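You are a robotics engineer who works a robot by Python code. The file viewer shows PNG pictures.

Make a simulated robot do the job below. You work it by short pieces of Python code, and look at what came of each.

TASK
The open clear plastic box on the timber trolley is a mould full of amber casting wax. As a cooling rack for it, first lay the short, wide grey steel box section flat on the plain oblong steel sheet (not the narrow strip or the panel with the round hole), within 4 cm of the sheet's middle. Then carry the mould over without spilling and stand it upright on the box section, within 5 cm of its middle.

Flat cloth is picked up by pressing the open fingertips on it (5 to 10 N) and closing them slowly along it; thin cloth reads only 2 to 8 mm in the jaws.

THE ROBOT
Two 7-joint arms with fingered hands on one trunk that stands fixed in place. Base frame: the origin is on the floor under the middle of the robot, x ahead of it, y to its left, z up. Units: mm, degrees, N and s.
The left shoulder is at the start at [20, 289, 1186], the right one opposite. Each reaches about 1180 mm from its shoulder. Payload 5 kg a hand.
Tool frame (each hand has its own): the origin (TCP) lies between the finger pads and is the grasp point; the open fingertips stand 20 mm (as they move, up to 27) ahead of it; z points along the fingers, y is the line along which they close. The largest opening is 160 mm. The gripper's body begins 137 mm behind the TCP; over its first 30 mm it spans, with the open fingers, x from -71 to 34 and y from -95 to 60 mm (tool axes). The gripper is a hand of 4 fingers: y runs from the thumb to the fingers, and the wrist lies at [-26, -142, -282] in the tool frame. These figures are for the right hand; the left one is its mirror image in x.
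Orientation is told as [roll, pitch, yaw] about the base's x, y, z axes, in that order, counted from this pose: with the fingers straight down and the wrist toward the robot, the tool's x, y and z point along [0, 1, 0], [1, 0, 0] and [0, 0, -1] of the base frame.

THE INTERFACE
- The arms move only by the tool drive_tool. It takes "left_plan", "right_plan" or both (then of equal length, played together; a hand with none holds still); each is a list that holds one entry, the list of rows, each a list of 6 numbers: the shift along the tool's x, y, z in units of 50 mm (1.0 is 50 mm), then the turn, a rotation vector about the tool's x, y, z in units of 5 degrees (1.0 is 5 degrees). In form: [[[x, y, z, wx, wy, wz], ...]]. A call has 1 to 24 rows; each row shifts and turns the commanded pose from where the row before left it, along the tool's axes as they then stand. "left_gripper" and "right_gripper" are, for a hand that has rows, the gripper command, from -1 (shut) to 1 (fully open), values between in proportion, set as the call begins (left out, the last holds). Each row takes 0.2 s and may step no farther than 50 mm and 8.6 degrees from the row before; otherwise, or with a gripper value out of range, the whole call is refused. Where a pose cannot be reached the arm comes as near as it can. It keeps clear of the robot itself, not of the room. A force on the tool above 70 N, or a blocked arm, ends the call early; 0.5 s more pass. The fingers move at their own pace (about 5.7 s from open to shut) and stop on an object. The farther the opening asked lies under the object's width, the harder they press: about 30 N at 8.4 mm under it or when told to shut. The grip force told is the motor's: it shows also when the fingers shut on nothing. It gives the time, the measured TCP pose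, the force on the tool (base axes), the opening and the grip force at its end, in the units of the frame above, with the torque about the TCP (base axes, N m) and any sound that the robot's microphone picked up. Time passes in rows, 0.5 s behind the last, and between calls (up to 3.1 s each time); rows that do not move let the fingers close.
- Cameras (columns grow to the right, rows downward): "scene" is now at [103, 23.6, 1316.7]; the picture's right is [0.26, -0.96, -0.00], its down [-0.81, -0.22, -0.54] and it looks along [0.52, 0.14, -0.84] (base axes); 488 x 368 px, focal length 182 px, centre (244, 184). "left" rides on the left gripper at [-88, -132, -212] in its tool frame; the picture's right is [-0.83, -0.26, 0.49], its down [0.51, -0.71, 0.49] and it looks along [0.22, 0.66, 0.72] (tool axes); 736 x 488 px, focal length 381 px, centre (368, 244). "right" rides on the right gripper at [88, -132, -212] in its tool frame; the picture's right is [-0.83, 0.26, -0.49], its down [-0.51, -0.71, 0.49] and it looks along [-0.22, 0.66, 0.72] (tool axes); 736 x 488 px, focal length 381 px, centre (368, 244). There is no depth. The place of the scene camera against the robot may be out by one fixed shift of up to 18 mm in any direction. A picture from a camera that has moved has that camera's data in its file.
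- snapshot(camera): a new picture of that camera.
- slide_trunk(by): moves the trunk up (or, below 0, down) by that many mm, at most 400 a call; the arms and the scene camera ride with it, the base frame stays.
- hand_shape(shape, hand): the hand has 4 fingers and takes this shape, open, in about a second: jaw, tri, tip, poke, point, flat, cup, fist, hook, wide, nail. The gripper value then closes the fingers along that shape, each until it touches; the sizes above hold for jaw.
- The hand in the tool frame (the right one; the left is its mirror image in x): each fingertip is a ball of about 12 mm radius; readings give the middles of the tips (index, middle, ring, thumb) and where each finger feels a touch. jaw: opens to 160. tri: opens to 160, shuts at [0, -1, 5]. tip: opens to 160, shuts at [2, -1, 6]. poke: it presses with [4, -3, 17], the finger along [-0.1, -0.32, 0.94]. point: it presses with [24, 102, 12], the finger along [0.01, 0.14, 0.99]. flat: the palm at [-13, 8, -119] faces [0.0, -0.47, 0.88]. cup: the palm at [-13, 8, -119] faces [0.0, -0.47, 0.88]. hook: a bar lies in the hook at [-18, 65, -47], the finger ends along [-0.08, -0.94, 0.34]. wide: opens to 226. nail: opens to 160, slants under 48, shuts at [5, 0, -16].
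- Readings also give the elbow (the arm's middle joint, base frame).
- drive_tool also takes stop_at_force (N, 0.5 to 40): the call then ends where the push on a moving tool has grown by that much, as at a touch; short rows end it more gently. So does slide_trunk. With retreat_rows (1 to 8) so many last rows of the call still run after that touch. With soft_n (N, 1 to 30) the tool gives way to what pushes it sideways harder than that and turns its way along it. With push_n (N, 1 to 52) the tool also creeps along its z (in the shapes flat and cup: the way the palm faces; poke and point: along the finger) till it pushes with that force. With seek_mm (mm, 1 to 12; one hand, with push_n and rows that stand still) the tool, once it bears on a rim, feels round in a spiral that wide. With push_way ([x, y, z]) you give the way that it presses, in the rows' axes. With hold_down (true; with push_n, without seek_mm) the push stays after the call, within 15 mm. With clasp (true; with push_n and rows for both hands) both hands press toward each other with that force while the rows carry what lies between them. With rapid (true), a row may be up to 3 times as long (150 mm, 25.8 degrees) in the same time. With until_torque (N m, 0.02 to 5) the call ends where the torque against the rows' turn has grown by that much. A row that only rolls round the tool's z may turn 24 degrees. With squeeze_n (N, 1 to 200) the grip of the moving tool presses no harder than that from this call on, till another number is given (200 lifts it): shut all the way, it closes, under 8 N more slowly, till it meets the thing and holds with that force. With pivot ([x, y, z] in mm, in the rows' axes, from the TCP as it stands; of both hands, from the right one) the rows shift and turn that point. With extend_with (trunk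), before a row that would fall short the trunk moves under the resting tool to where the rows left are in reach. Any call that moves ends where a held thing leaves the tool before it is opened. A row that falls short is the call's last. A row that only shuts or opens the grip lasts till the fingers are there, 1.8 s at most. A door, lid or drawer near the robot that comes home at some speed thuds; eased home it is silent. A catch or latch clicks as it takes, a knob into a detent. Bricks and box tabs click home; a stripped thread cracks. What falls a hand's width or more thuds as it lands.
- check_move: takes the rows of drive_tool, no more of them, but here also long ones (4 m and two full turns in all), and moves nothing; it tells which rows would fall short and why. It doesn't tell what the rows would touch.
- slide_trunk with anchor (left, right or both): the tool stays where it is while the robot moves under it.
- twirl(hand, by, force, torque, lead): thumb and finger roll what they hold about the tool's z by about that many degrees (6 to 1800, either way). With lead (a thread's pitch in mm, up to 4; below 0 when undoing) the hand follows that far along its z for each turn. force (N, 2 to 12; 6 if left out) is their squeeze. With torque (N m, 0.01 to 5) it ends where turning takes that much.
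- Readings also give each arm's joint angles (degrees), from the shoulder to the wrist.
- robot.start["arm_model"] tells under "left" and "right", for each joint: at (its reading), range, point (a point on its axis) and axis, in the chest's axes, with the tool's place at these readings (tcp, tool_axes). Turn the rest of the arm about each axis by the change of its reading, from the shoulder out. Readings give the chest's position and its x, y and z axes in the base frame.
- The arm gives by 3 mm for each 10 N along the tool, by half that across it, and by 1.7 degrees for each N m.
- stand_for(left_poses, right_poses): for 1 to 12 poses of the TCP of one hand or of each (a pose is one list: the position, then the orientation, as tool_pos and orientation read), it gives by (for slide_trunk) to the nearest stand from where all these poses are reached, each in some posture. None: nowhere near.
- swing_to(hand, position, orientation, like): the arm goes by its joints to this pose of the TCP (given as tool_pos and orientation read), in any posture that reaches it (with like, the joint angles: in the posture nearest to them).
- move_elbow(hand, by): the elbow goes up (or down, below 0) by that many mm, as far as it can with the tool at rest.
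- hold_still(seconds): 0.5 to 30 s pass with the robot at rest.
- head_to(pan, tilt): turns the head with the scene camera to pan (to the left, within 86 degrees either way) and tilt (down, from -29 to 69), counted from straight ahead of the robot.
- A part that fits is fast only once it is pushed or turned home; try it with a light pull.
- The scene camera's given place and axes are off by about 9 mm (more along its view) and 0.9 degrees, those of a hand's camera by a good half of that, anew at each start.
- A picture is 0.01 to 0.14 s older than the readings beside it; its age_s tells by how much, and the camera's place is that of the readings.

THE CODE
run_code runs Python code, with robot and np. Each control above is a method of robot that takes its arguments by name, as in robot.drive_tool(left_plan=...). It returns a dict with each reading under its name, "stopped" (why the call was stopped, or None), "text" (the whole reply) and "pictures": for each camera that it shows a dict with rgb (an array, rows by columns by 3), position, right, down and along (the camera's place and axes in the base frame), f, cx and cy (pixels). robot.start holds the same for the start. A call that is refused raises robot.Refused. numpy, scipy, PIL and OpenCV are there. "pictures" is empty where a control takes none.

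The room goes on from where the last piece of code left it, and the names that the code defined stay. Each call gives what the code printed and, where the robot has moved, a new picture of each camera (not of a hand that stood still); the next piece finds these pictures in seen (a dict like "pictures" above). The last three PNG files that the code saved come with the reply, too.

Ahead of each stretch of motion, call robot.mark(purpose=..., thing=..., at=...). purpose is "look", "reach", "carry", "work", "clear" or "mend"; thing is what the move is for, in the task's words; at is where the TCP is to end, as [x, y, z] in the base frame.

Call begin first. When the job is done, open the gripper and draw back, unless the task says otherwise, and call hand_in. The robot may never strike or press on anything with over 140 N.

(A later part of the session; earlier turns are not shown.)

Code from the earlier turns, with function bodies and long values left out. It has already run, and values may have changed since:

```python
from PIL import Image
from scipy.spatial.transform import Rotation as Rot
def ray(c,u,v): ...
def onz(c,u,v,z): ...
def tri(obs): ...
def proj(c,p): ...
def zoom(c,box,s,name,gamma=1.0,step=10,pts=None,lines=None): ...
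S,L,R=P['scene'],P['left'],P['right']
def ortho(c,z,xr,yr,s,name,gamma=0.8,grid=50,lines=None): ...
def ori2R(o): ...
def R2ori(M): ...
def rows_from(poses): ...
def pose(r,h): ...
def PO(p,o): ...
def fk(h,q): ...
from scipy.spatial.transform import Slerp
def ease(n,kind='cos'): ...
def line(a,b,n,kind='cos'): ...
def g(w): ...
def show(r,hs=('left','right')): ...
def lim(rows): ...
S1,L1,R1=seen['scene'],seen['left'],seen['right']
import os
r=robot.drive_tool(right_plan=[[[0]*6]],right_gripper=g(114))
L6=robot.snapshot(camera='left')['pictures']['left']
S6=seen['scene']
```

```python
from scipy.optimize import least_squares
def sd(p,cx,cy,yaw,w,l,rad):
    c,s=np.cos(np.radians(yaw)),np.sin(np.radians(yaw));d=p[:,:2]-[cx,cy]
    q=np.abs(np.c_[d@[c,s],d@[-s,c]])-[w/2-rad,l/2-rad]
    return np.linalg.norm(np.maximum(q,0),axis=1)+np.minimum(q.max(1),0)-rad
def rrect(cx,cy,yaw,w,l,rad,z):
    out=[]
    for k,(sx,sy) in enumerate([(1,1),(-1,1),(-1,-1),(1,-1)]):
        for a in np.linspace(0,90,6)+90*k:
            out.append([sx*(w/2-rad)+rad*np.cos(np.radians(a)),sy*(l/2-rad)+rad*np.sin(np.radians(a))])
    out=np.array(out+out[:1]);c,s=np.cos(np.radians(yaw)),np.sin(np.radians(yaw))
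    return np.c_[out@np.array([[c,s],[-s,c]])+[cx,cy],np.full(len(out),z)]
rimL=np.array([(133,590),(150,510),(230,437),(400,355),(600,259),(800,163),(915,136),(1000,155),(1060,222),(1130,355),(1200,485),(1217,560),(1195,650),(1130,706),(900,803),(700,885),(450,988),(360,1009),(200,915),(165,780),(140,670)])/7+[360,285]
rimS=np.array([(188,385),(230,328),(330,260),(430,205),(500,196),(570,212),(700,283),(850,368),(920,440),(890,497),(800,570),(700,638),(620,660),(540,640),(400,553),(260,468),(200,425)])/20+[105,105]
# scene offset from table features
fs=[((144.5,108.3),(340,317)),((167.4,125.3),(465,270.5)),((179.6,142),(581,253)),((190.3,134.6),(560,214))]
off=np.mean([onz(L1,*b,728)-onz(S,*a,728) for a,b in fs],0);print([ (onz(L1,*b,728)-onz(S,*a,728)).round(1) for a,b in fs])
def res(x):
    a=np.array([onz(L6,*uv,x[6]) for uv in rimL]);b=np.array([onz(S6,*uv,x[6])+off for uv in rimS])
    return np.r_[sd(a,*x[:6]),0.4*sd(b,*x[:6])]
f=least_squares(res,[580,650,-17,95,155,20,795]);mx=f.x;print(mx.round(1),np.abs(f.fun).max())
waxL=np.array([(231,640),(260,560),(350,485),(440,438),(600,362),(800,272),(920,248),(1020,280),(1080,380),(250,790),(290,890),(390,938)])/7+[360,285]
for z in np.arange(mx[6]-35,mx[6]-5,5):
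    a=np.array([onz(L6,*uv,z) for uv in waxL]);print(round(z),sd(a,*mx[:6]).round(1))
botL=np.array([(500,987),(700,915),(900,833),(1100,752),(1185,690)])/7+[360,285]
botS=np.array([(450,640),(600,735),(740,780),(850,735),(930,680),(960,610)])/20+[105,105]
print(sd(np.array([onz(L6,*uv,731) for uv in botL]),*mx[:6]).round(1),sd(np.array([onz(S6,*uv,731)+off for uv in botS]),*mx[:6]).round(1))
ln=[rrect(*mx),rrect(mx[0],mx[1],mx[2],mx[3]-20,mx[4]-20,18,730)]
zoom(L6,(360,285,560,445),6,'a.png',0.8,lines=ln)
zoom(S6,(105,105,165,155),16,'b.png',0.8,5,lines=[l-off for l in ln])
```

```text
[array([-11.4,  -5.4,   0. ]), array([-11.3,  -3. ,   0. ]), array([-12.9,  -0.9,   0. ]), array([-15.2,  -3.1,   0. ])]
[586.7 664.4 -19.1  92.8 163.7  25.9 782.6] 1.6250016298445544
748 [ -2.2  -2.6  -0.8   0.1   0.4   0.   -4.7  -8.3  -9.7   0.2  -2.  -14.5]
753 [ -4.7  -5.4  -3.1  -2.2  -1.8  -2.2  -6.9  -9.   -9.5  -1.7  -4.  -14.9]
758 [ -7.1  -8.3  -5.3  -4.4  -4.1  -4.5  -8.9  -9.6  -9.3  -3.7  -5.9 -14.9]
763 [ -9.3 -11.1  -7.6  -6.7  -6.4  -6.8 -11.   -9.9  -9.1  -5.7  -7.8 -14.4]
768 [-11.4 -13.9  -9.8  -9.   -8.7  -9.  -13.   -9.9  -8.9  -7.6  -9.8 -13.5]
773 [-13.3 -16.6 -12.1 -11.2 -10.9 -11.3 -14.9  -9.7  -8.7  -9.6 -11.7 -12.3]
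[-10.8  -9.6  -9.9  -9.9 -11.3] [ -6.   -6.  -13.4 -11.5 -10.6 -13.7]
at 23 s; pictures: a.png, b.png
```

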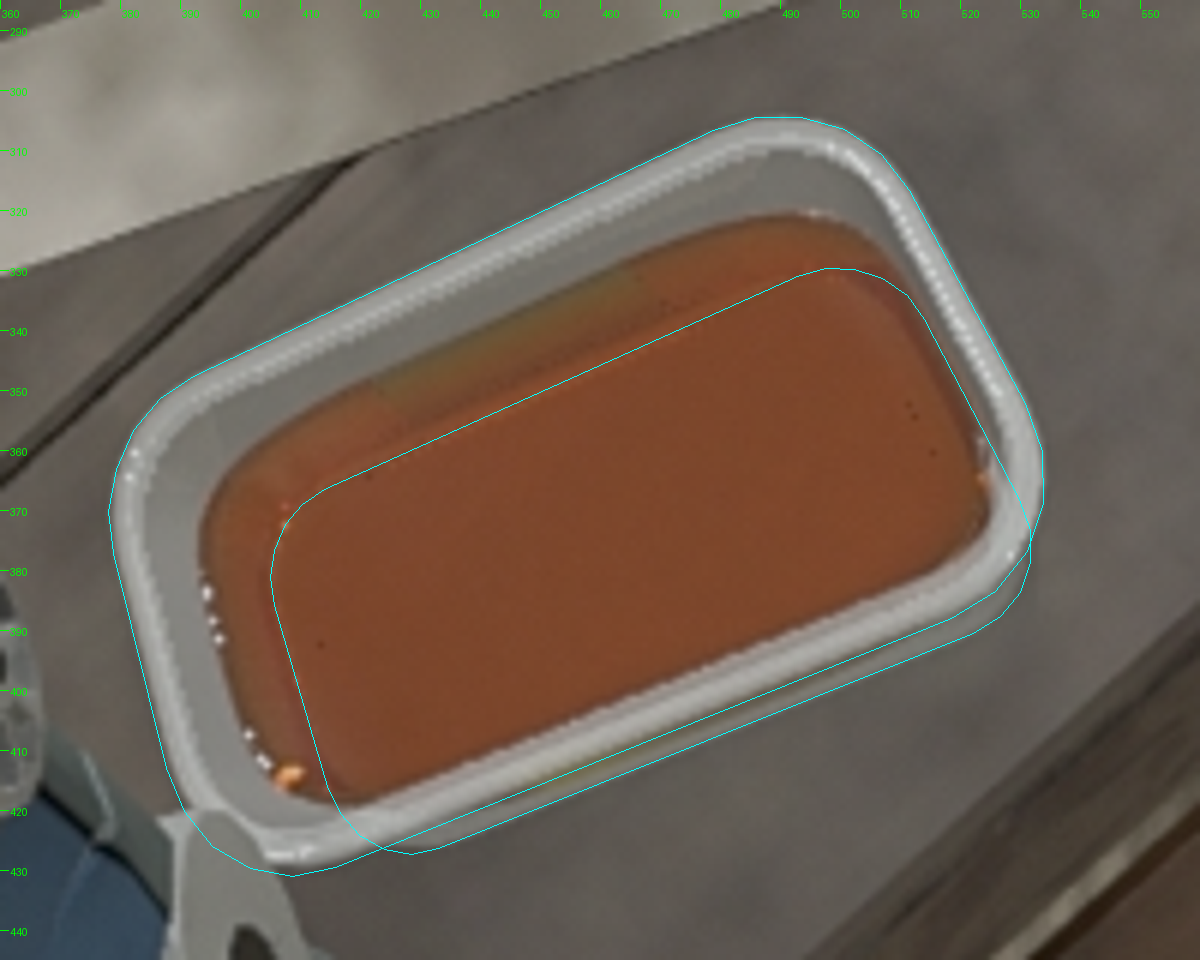

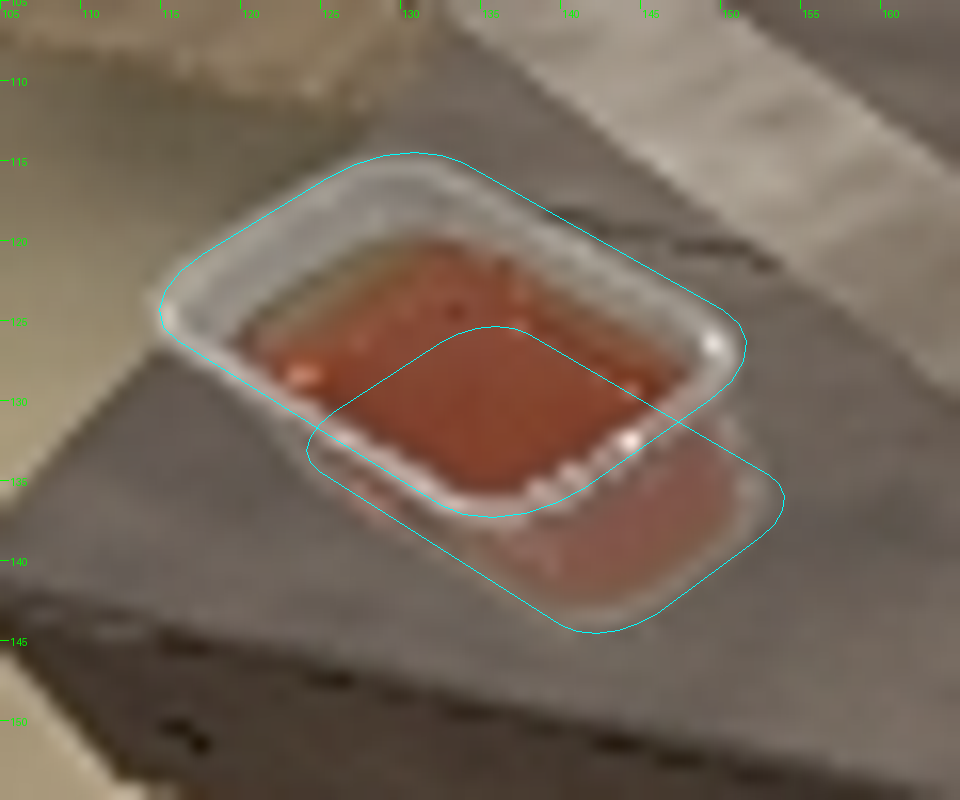

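```python
def bez(ctrl,M0,M1,n,kind='cos',turn=(0,1)):
    from math import comb
    ctrl=np.array(ctrl,float);k=len(ctrl)-1;t=np.linspace(0,1,1001)
    B=sum(comb(k,i)*((1-t)**(k-i)*t**i)[:,None]*ctrl[i] for i in range(k+1))
    d=np.r_[0,np.cumsum(np.linalg.norm(np.diff(B,axis=0),axis=1))];d/=d[-1]
    sl=Slerp([0,1],Rot.from_matrix([M0,M1]));out=[]
    for x in ease(n,kind):
        p=np.array([np.interp(x,d,B[:,j]) for j in range(3)])
        out.append((p,sl(float(np.clip((x-turn[0])/(turn[1]-turn[0]),0,1))).as_matrix()))
    return out
pr,Mr=pose(r,'right');pl,Ml=pose(r,'left')
rp=bez([pr,pr+[0,0,150],[625,80,950],[600,-190,950]],Mr,ori2R([0,0,20]),18,turn=(0.2,1))
lp=bez([pl,[587,660,900],[587,660,850],[587,660,769]],Ml,ori2R([0,0,-19]),18,turn=(0,0.6))
rr,lr=rows_from(rp),rows_from(lp);print(lim(rr),lim(lr))
c=robot.check_move(left_plan=[lr],right_plan=[rr]);print(c['text'])
if c['text'].startswith('every row'):
    robot.mark(purpose='reach',thing='mould (open clear plastic box)',at=[587,660,769])
    r=robot.drive_tool(left_plan=[lr],right_plan=[rr]);show(r)
```

```text
(np.float64(39.69066034835725), np.float64(2.2468535346984937)) (np.float64(17.712571446273724), np.float64(0.33782079452547253))
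every row is in reach
left fingertips at the last pose, as now bent (base frame): [[661.0, 624.0, 763.0], [671.0, 653.0, 763.0], [682.0, 680.0, 769.0], [508.0, 689.0, 765.0]]
right fingertips at the last pose, as now bent (base frame): [[662.0, -157.0, 940.0], [672.0, -185.0, 941.0], [683.0, -211.0, 946.0], [534.0, -214.0, 942.0]]
t 28.1 stopped None
  left_tool_pos [585.7, 661.7, 768.9]
  left_orientation [-0.2, 0.1, -18.9]
  left_ft_force [-0.9, -0.2, -0.5]
  left_wrist_torque [-0.01, -0.01, 0.0]
  left_gripper_width 138.5
  left_grip_force 0.0
  left_shape jaw
  left_fingertips [[-11.0, 81.8, 6.2], [19.2, 82.1, 6.2], [47.6, 83.1, -0.3], [0.0, -84.0, 4.1]]
  left_joint angles [147.9, 61.4, -13.3, 94.9, -3.6, -15.6, -73.2]
  left_elbow [159.7, 685.2, 1343.0]
  right_tool_pos [600.0, -191.4, 947.5]
  right_orientation [0.1, 0.0, 19.9]
  right_ft_force [0.7, 0.2, 0.0]
  right_wrist_torque [0.0, 0.04, -0.01]
  right_gripper_width 115.1
  right_grip_force 0.2
  right_shape jaw
  right_fingertips [[10.2, 69.0, 6.8], [-19.6, 69.5, 5.5], [-48.0, 70.2, 1.2], [0.7, -71.6, 4.6]]
  right_joint angles [144.3, 35.8, 29.9, 126.4, -109.8, -30.3, 75.3]
  right_elbow [259.9, -537.0, 1468.5]
  left joints allow a turn about the tool's z of [140.0, -360.0]
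  right joints allow a turn about the tool's z of [200.0, -10.0]
  chest position [6.7, 3.0, 1183.9]
at 28 s; pictures: scene, right, left
```

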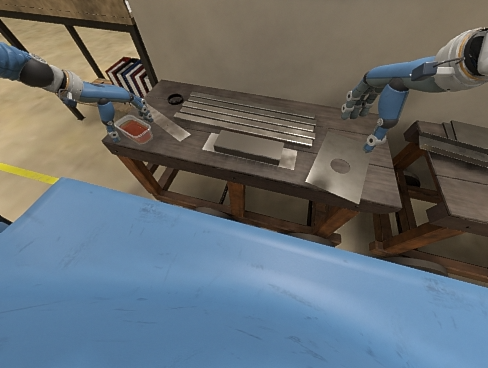

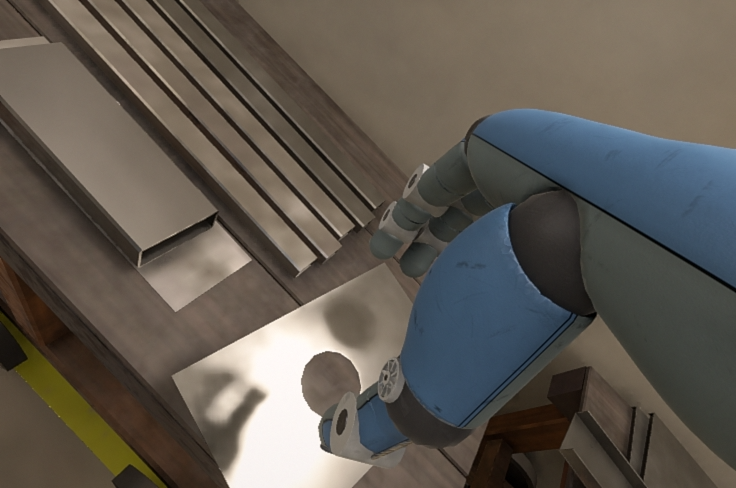

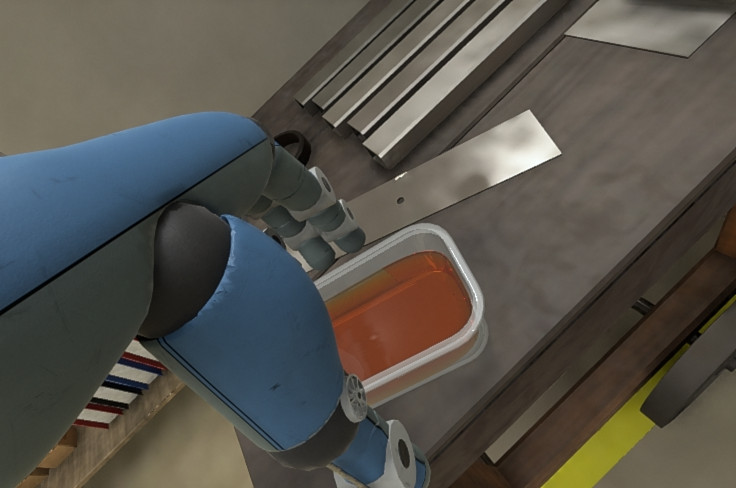

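```python
L7,R7,S7=seen['left'],seen['right'],seen['scene']
p,M=pose(r,'left');tips=[p+M@np.array(t) for t in r['left_fingertips']];print(np.round(tips))
zoom(L7,(280,190,520,488),4,'a.png',0.8,lines=ln,pts=tips)
ortho(R7,765,(520,800),(-150,450),2,'b.png')
print('box',onz(R7,141,251,765),onz(R7,218,211,765),onz(R7,60,42,765),'sheet',onz(R7,176,311,730),onz(R7,252,260,730),onz(R7,44,37,730))
print('hole',tri([(L7,401,200),(L1,465,270.5)]),'strip',tri([(L7,562,154),(L1,581,253)]),tri([(L7,529,110),(L1,560,214)]),'sheet',tri([(L7,565,35),(L1,585,156)]),tri([(L7,688,56),(L1,667,193)]))
```

```text
[[660. 625. 763.]
 [670. 653. 762.]
 [680. 680. 769.]
 [506. 689. 765.]]
box [588.8296223   10.24888631 765.        ] [684.93311683   8.39530268 765.        ] [690.10154372 291.57824744 765.        ] sheet [584.54006802 -52.9108154  730.        ] [692.22577738 -55.62045284 730.        ] [699.6901087  342.33358435 730.        ]
hole (array([689.1, 568.9, 724.5]), [1.3, 1.3]) strip (array([597.2, 463.9, 727.5]), [0.7, 0.7]) (array([653.1, 435.4, 726.8]), [0.0, 0.0]) sheet (array([690.3, 345.9, 724.7]), [1.1, 1.1]) (array([580.4, 350.1, 726.6]), [0.8, 0.8])
at 28 s; pictures: a.png, b.png
```

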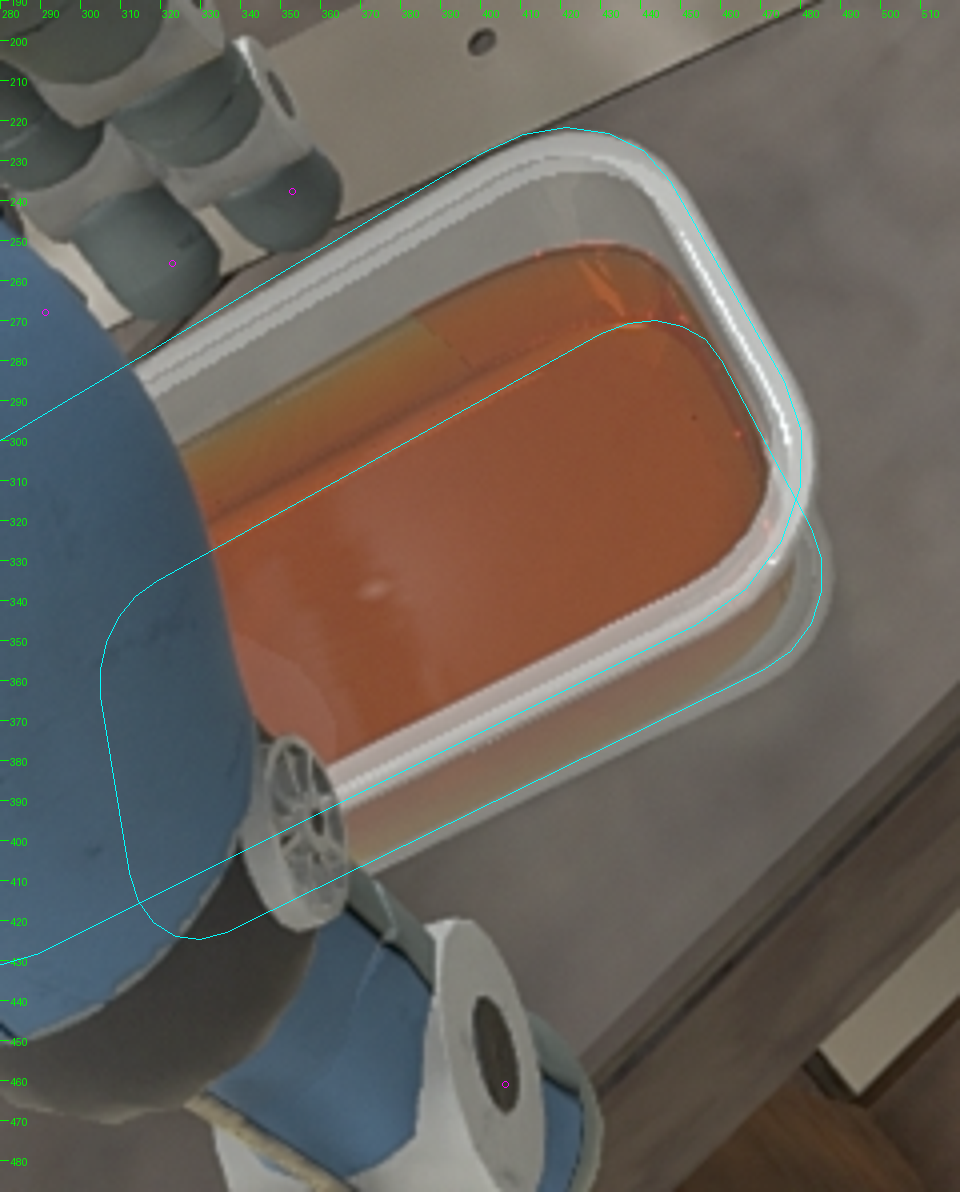

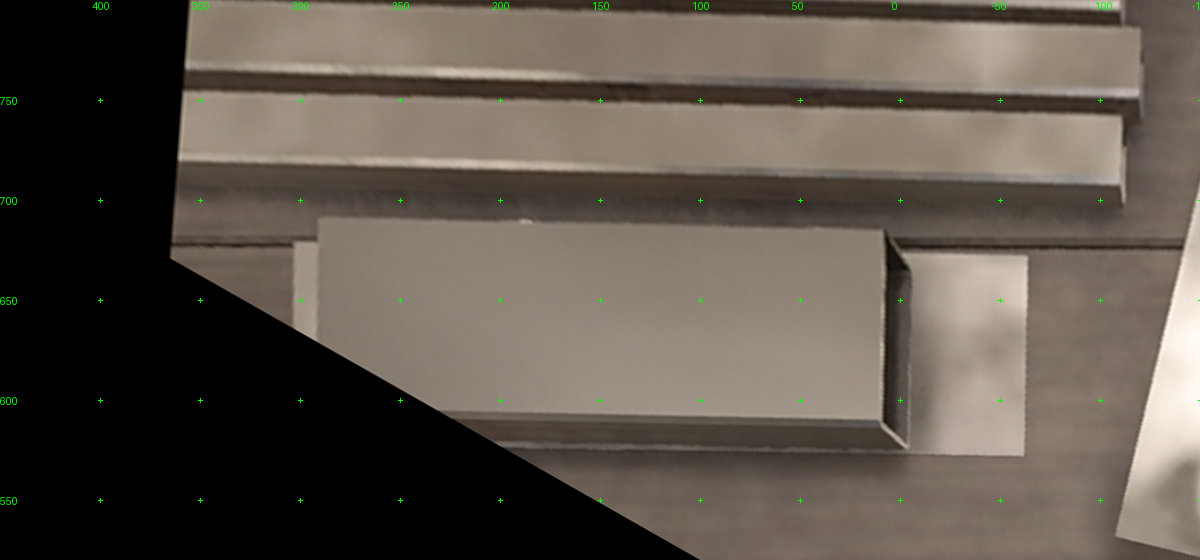

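```python
robot.mark(purpose='reach',thing='mould (open clear plastic box)',at=r['left_tool_pos'])
r=robot.drive_tool(left_plan=[[[0]*6]*4],left_gripper=-1,squeeze_n=14);show(r,('left',))
```

```text
t 31.3 stopped None
  left_tool_pos [586.5, 661.4, 768.4]
  left_orientation [-0.2, 0.0, -19.0]
  left_ft_force [0.1, 0.6, 0.2]
  left_mean force [0.31, -0.08, 0.14]
  left_wrist_torque [-0.01, -0.07, -0.07]
  left_gripper_width 77.1
  left_grip_force 13.9
  left_shape jaw
  left_fingertips [[-10.3, 51.1, 6.0], [20.3, 51.1, 5.8], [48.7, 54.7, 0.0], [-0.5, -52.4, 3.2]]
  left_touch [[-11.3, 45.7, -2.7], [19.4, 40.5, 5.0], [48.3, 46.0, -7.1], [0.3, -43.4, -5.6]]
  left_joint angles [147.9, 61.6, -13.3, 94.9, -3.7, -15.5, -73.4]
  left_elbow [158.5, 686.0, 1340.4]
  left joints allow a turn about the tool's z of [140.0, -360.0]
  chest position [6.9, 3.3, 1183.8]
at 31 s; pictures: scene, left
```

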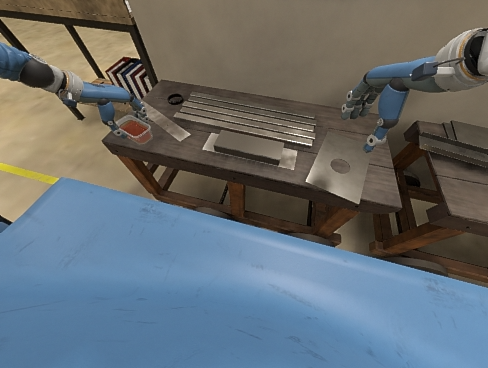

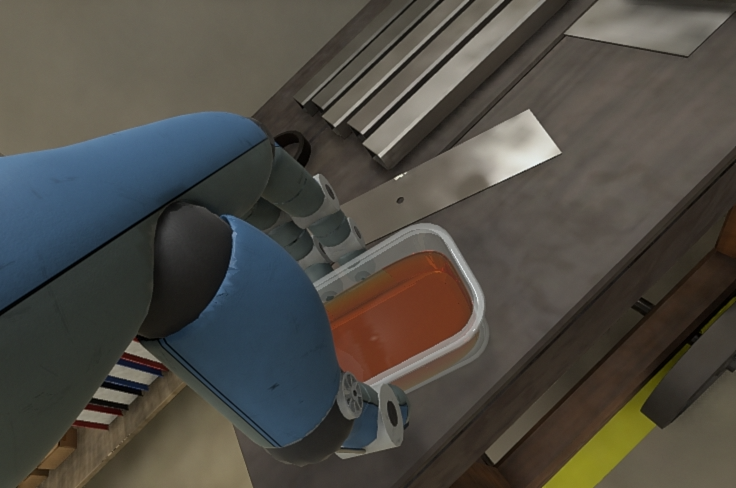

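```python
L8=seen['left'];grasp_l=r
pl,Ml=pose(r,'left');MG=Ml.copy()
lr=rows_from(line((pl,Ml),(pl+[0,0,72],Ml),10,'mj'))
robot.mark(purpose='carry',thing='mould (open clear plastic box)',at=[float(x) for x in pl+[0,0,72]])
r=robot.drive_tool(left_plan=[lr]);show(r,('left',))
```

```text
t 33.6 stopped None
  left_tool_pos [586.0, 661.5, 841.9]
  left_orientation [-0.2, 0.1, -19.0]
  left_ft_force [-0.2, -0.7, -6.8]
  left_wrist_torque [0.03, -0.01, 0.04]
  left_gripper_width 77.0
  left_grip_force 14.0
  left_shape jaw
  left_fingertips [[-10.3, 51.1, 6.0], [18.6, 51.5, 6.5], [48.7, 54.7, 0.0], [-0.3, -52.0, 4.3]]
  left_touch [[-10.3, 44.5, -2.3], [18.7, 41.0, 5.0], [48.2, 46.2, -6.1], [0.1, -44.4, -6.4]]
  left_joint angles [157.4, 55.8, -19.8, 97.2, -2.7, -19.6, -69.9]
  left_elbow [143.6, 667.0, 1394.6]
  left joints allow a turn about the tool's z of [140.0, -90.0]
  chest position [7.0, 3.3, 1183.8]
at 34 s; pictures: scene, left
```

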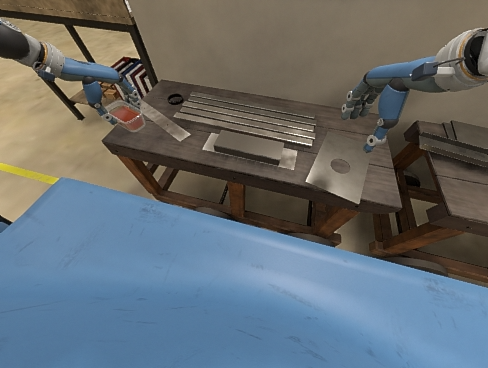

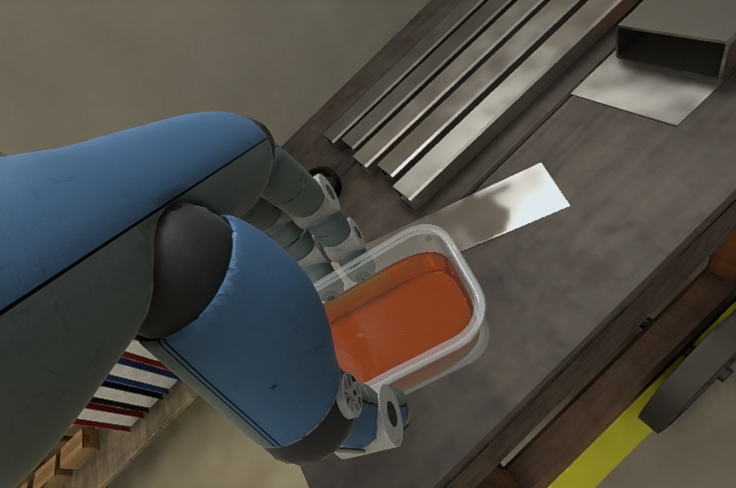

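```python
L9=seen['left'];print('box left end',onz(L9,617,27,765),onz(L9,727,44,765))
n=24;t=(np.arange(n)+0.5)/n;ramp=0.3
v=np.where(t<ramp,np.sin(np.pi/2*t/ramp)**2,np.where(t>1-ramp,np.sin(np.pi/2*(1-t)/ramp)**2,1));s=np.r_[0,np.cumsum(v)]/v.sum()
pl,Ml=pose(r,'left');tp=np.array([638,147,836.]);tM=Rot.from_euler('z',18,degrees=True).as_matrix()@MG
sl=Slerp([0,1],Rot.from_matrix([Ml,tM]))
lr=rows_from([(pl+(tp-pl)*x,sl(min(x,1)).as_matrix()) for x in s]);print(lim(lr))
c=robot.check_move(left_plan=[lr]);print(c['text'])
if c['text'].startswith('every row'):
    robot.mark(purpose='carry',thing='mould (open clear plastic box)',at=[638,147,836])
    r=robot.drive_tool(left_plan=[lr]);show(r,('left',))
```

```text
box left end [676.73905967 291.06721609 765.        ] [580.42110415 294.86820287 765.        ]
(np.float64(30.785477073082802), np.float64(1.0715304130661134))
every row is in reach
left fingertips at the last pose, as now bent (base frame): [[691.0, 135.0, 827.0], [691.0, 165.0, 827.0], [695.0, 194.0, 833.0], [588.0, 148.0, 829.0]]
t 40.0 stopped None
  left_tool_pos [639.1, 147.1, 833.2]
  left_orientation [-0.1, 0.1, -0.8]
  left_ft_force [0.2, -0.1, -5.0]
  left_wrist_torque [-0.03, 0.0, -0.01]
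  left_gripper_width 76.9
  left_grip_force 13.8
  left_shape jaw
  left_fingertips [[-10.3, 51.1, 6.0], [18.6, 51.5, 6.5], [48.4, 52.9, -0.6], [-0.1, -52.5, 5.8]]
  left_touch [[-10.0, 44.6, -3.2], [19.1, 40.9, 5.1], [47.5, 45.7, -6.9], [0.0, -44.2, -6.4]]
  left_joint angles [137.2, 2.3, 17.6, 120.6, 41.3, 26.3, -38.0]
  left_elbow [348.4, 300.0, 1491.8]
  left joints allow a turn about the tool's z of [220.0, -330.0]
  chest position [8.1, -0.8, 1184.2]
at 40 s; pictures: scene, left
```

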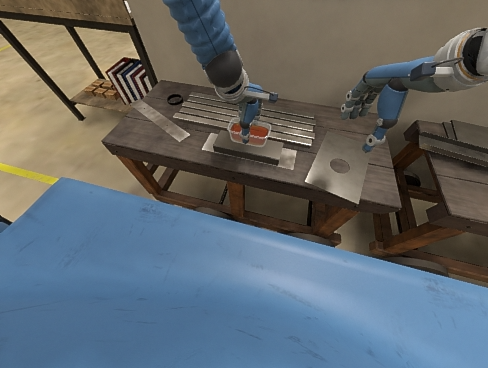

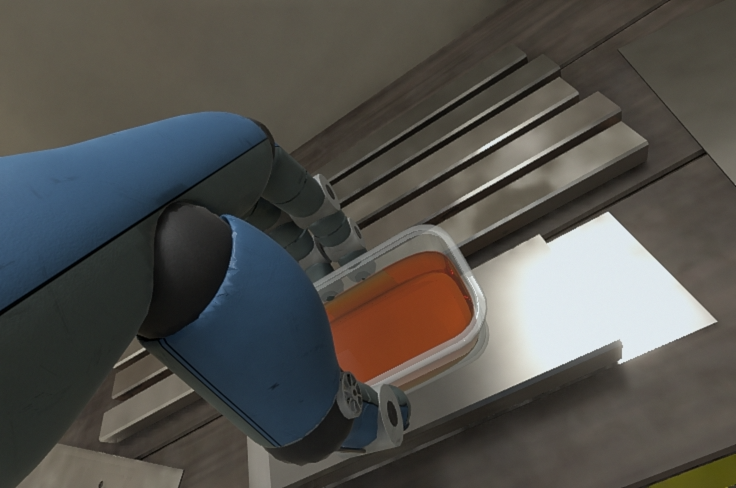

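```python
L10,S10=seen['left'],seen['scene'];R10=robot.snapshot(camera='right')['pictures']['right']
print(r['text'][:300])
a,b=onz(L10,540,234,765),onz(L10,621,342,765);print('box right end',a,b,(a+b)/2)
pg,Mg=pose(grasp_l,'left');pn,Mn=pose(r,'left')
mv=lambda P:(np.array(P)-pg)@Mg@Mn.T+pn
print('mould middle',mv([585.5,664,728]))
zoom(L10,(230,180,736,488),3,'a.png',0.9,20,lines=[mv(l) for l in ln])
zoom(R10,(0,0,300,320),4,'b.png',0.9,20,lines=[mv(l) for l in ln])
zoom(S10,(90,70,330,190),6,'c.png',0.8,20)
```

```text
t: 40.0
left_tool_pos: [639.1, 147.1, 833.2]
left_orientation: [-0.1, 0.1, -0.8]
left_ft_force: [0.2, -0.1, -5.0]
left_wrist_torque: [-0.03, 0.0, -0.01]
left_gripper_width: 76.9
left_grip_force: 13.8
left_shape: jaw
left_fingertips: [[-10.3, 51.1, 6.0], [18.6, 51.5, 6.5], [48.4, 52.9, -0.6], [-0.1, 
box right end [675.54900867   6.62416103 765.        ] [579.1806455   10.58590176 765.        ] [627.36482708   8.6050314  765.        ]
mould middle [637.26844655 149.32907792 792.80697308]
at 40 s; pictures: a.png, b.png, c.png
```

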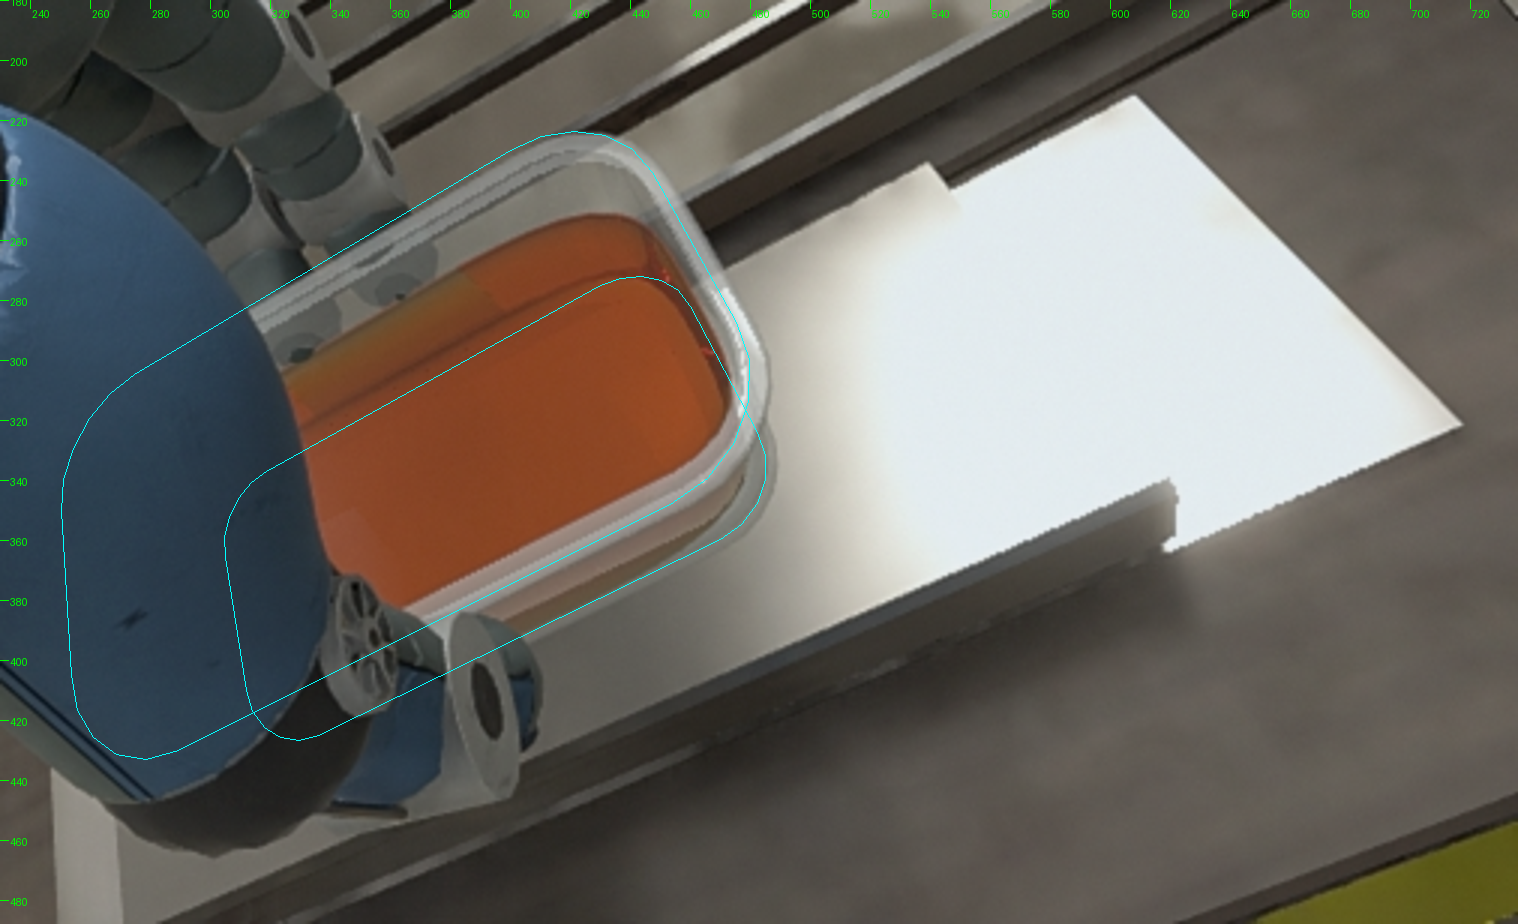

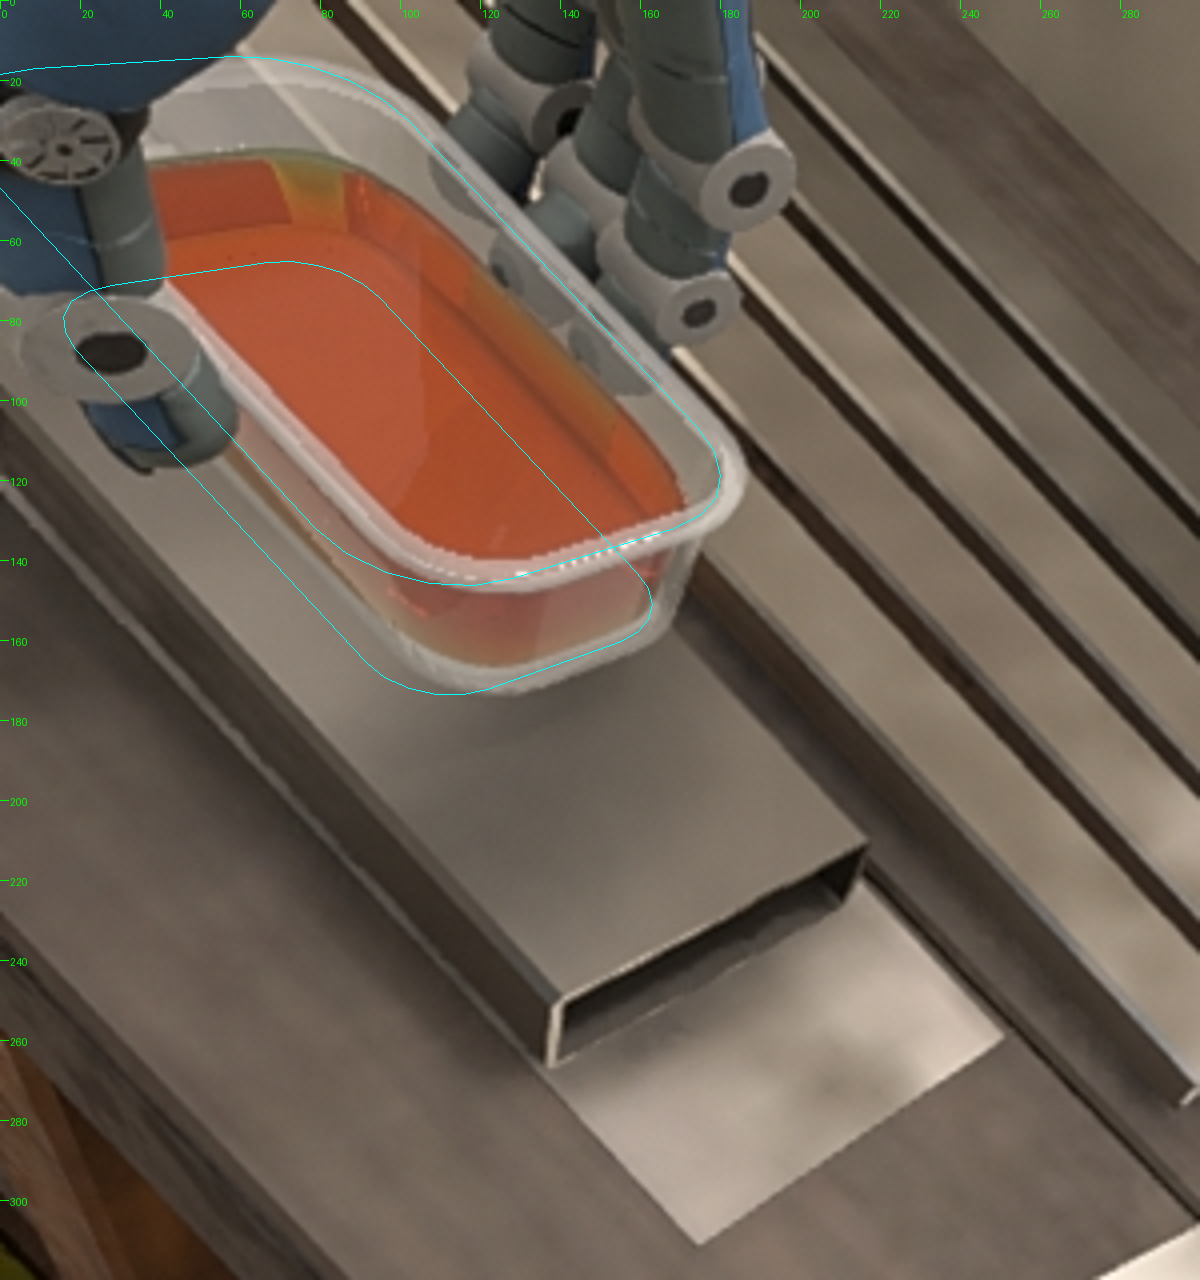

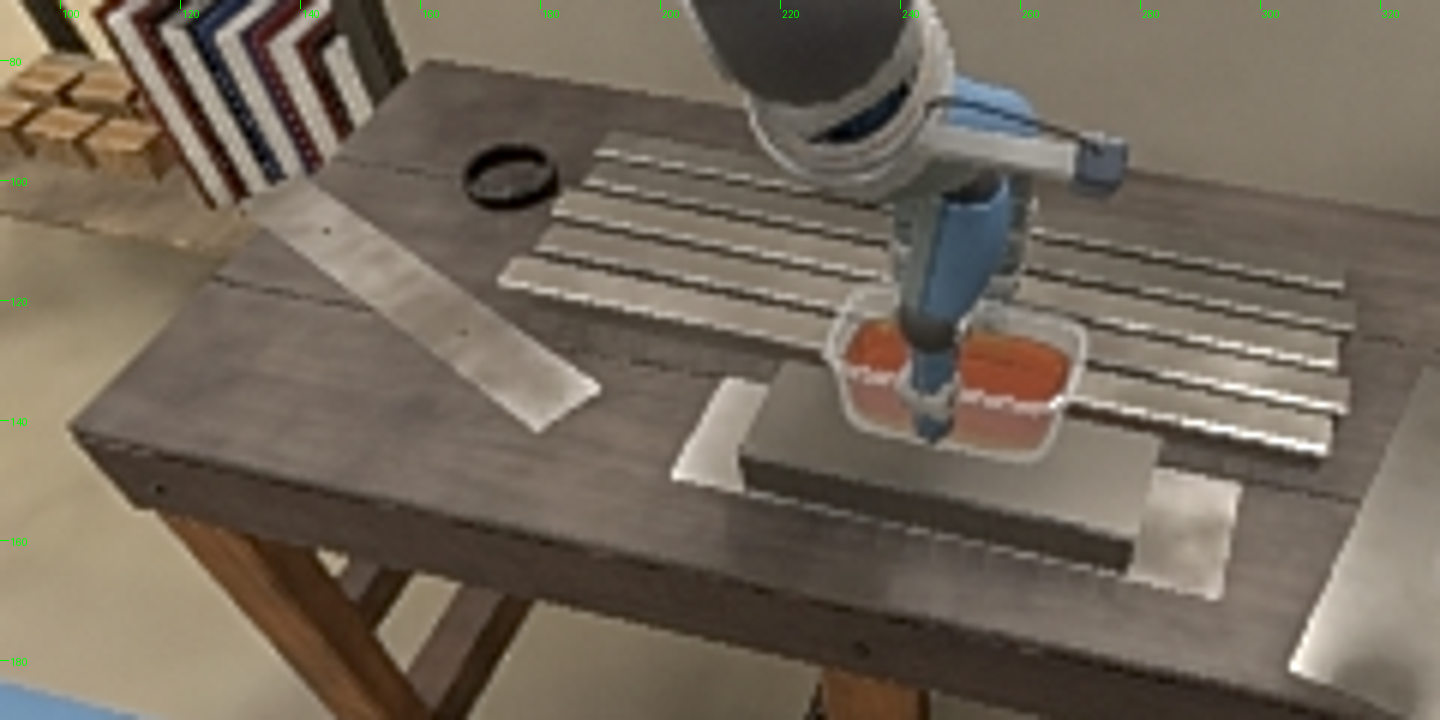

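```python
a0=pose(r,'left');a1=(np.array([634,148,813.]),tM);a2=(np.array([634,148,793.]),tM)
lr=rows_from(line(a0,a1,6,'lin')+line(a1,a2,14,'lin')[1:])
robot.mark(purpose='carry',thing='mould (open clear plastic box)',at=[634,148,805])
r=robot.drive_tool(left_plan=[lr],stop_at_force=4);show(r,('left',))
```

```text
t 42.8 stopped stopped in row 11 (left hand): the force on the tool changed by as much as was asked; the commanded pose now lies on the row's line, as far along as the tool got
  left_tool_pos [635.3, 148.1, 810.8]
  left_orientation [-0.2, 0.2, -1.3]
  left_ft_force [0.9, 0.1, -3.8]
  left_wrist_torque [-0.06, 0.0, 0.02]
  left_gripper_width 77.0
  left_grip_force 13.2
  left_shape jaw
  left_fingertips [[-10.3, 51.1, 6.0], [18.6, 51.5, 6.5], [48.4, 52.9, -0.6], [0.0, -51.9, 3.8]]
  left_touch [[-11.3, 44.8, -2.7], [18.9, 41.3, 5.1], [47.8, 45.7, -7.0], [0.0, -43.8, -5.8]]
  left_joint angles [133.9, 3.7, 18.2, 120.8, 38.1, 29.2, -36.8]
  left_elbow [363.6, 307.0, 1471.4]
  left joints allow a turn about the tool's z of [230.0, -330.0]
  chest position [8.1, -0.8, 1184.2]
  stopped in row 11 (left hand) the force on the tool changed by as much as was asked; the commanded pose now lies on the row's line, as far along as the tool got
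at 43 s; pictures: scene, left
```

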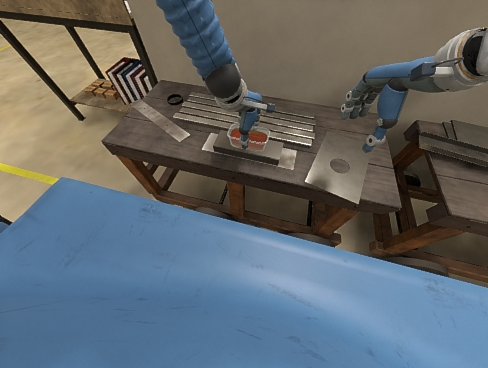

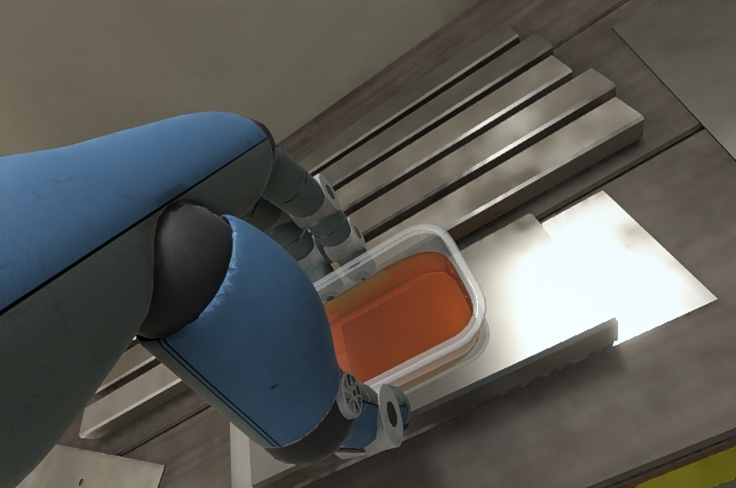

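```python
z0=r['left_tool_pos'][2]
r=robot.drive_tool(left_plan=[[[0,0,0.02,0,0,0],[0,0,0.02,0,0,0]]]);print(r['left_tool_pos'],r['left_ft_force'],r['left_wrist_torque'])
if z0-r['left_tool_pos'][2]<1.2 or r['left_ft_force'][2]>-2.5:
    robot.mark(purpose='clear',thing='mould (open clear plastic box)',at=r['left_tool_pos'])
    r=robot.drive_tool(left_plan=[[[0]*6]],left_gripper=g(128));show(r,('left',))
```

```text
[635.2, 148.0, 810.7] [0.5, 1.3, -1.7] [-0.03, 0.03, -0.02]
t 45.0 stopped None
  left_tool_pos [635.8, 147.8, 810.4]
  left_orientation [-0.1, 0.2, -1.3]
  left_ft_force [0.4, 0.2, -0.3]
  left_mean force [-0.13, -0.13, -0.87]
  left_wrist_torque [0.0, -0.01, 0.02]
  left_gripper_width 128.5
  left_grip_force 0.0
  left_shape jaw
  left_fingertips [[-11.1, 75.9, 6.3], [20.0, 76.0, 6.2], [48.8, 77.2, 0.1], [-0.1, -77.9, 5.1]]
  left_joint angles [133.9, 3.5, 18.2, 120.6, 38.2, 29.2, -36.8]
  left_elbow [362.9, 303.2, 1471.5]
  left joints allow a turn about the tool's z of [230.0, -330.0]
  chest position [7.7, -0.9, 1184.3]
at 45 s; pictures: scene, left
```

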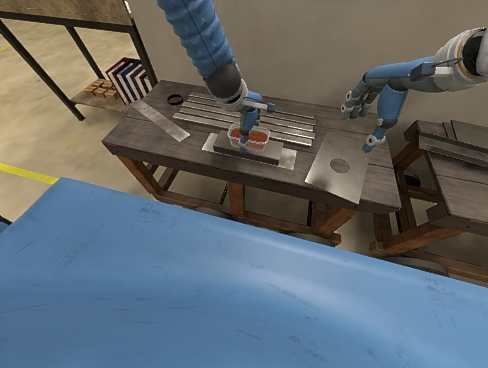

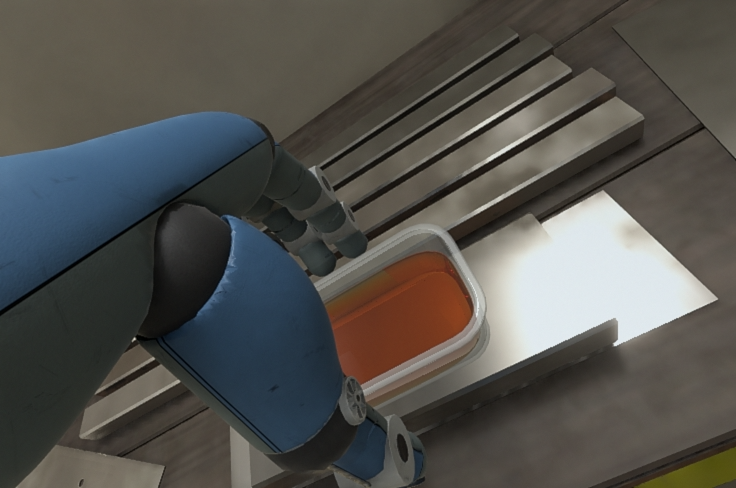

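```python
pl,Ml=pose(r,'left')
lr=rows_from(bez([pl,pl+[0,0,110],[632,170,970],[615,260,1010]],Ml,Ml,11));print(lim(lr))
c=robot.check_move(left_plan=[lr]);print(c['text'])
if c['text'].startswith('every row'):
    robot.mark(purpose='clear',thing='mould (open clear plastic box)',at=[615,260,1010])
    r=robot.drive_tool(left_plan=[lr],left_gripper=1);show(r,('left',))
```

```text
(np.float64(35.337459321898564), np.float64(0.0))
every row is in reach
left fingertips at the last pose, as now bent (base frame): [[688.0, 247.0, 1002.0], [689.0, 278.0, 1002.0], [691.0, 307.0, 1008.0], [535.0, 261.0, 1002.0]]
t 47.8 stopped None
  left_tool_pos [614.7, 260.1, 1008.8]
  left_orientation [-0.2, 0.2, -1.4]
  left_ft_force [0.8, -0.4, -0.3]
  left_wrist_torque [0.02, -0.02, 0.02]
  left_gripper_width 151.3
  left_grip_force 0.1
  left_shape jaw
  left_fingertips [[-11.0, 90.0, 6.9], [19.9, 92.3, 5.6], [48.7, 91.5, -0.2], [-0.5, -92.9, 3.5]]
  left_joint angles [162.7, 1.3, 0.4, 125.5, 43.1, 0.1, -44.9]
  left_elbow [187.0, 298.3, 1602.2]
  left joints allow a turn about the tool's z of [220.0, -20.0]
  chest position [8.1, 0.2, 1185.3]
at 48 s; pictures: scene, left
```

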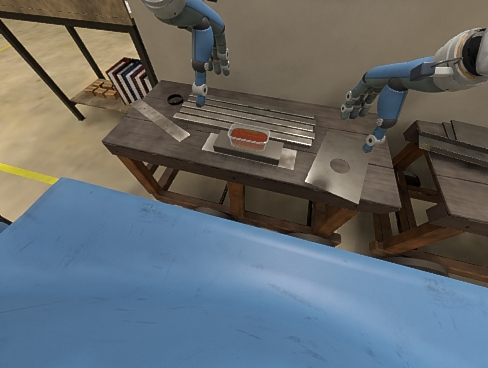

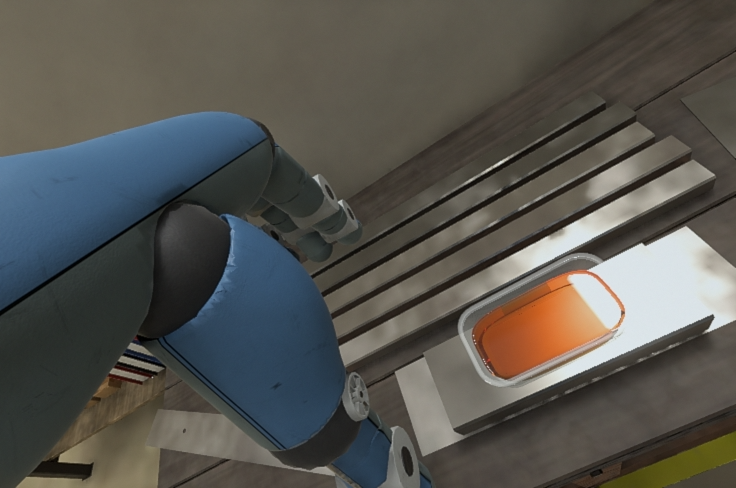

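```python
Lf,Sf=seen['left'],seen['scene']
sheet=(onz(Lf,421,457,727)+onz(Lf,686,226,727))/2
box=(onz(Lf,423,353,767)+onz(Lf,714,316,767))/2
rim=[(458,322),(467,308),(520,279),(565,257),(585,252),(602,259),(464,348),(476,374),(497,387),(540,372),(600,345)]
f=least_squares(lambda x:sd(np.array([onz(Lf,*uv,822) for uv in rim]),*x,*mx[3:6]),[635,150,0])
print('sheet',sheet.round(),'box',box.round(),'mould',f.x.round(1),np.abs(f.fun).max().round(1))
ortho(S,728,(450,1150),(-500,900),1,'o1.png');ortho(Sf,728,(450,1150),(-500,900),1,'o2.png')
Image.fromarray(np.vstack([np.array(Image.open('o1.png')),np.array(Image.open('o2.png'))])).save('c.png')
os.remove('o1.png');os.remove('o2.png')
Rf=robot.snapshot(camera='right')['pictures']['right'];zoom(Rf,(0,0,300,320),3,'b.png',0.9,20)
```

```text
sheet [635. 150. 727.] box [631. 152. 767.] mould [632.5 149.6  -1.6] 1.0
at 50 s; pictures: c.png, b.png
```

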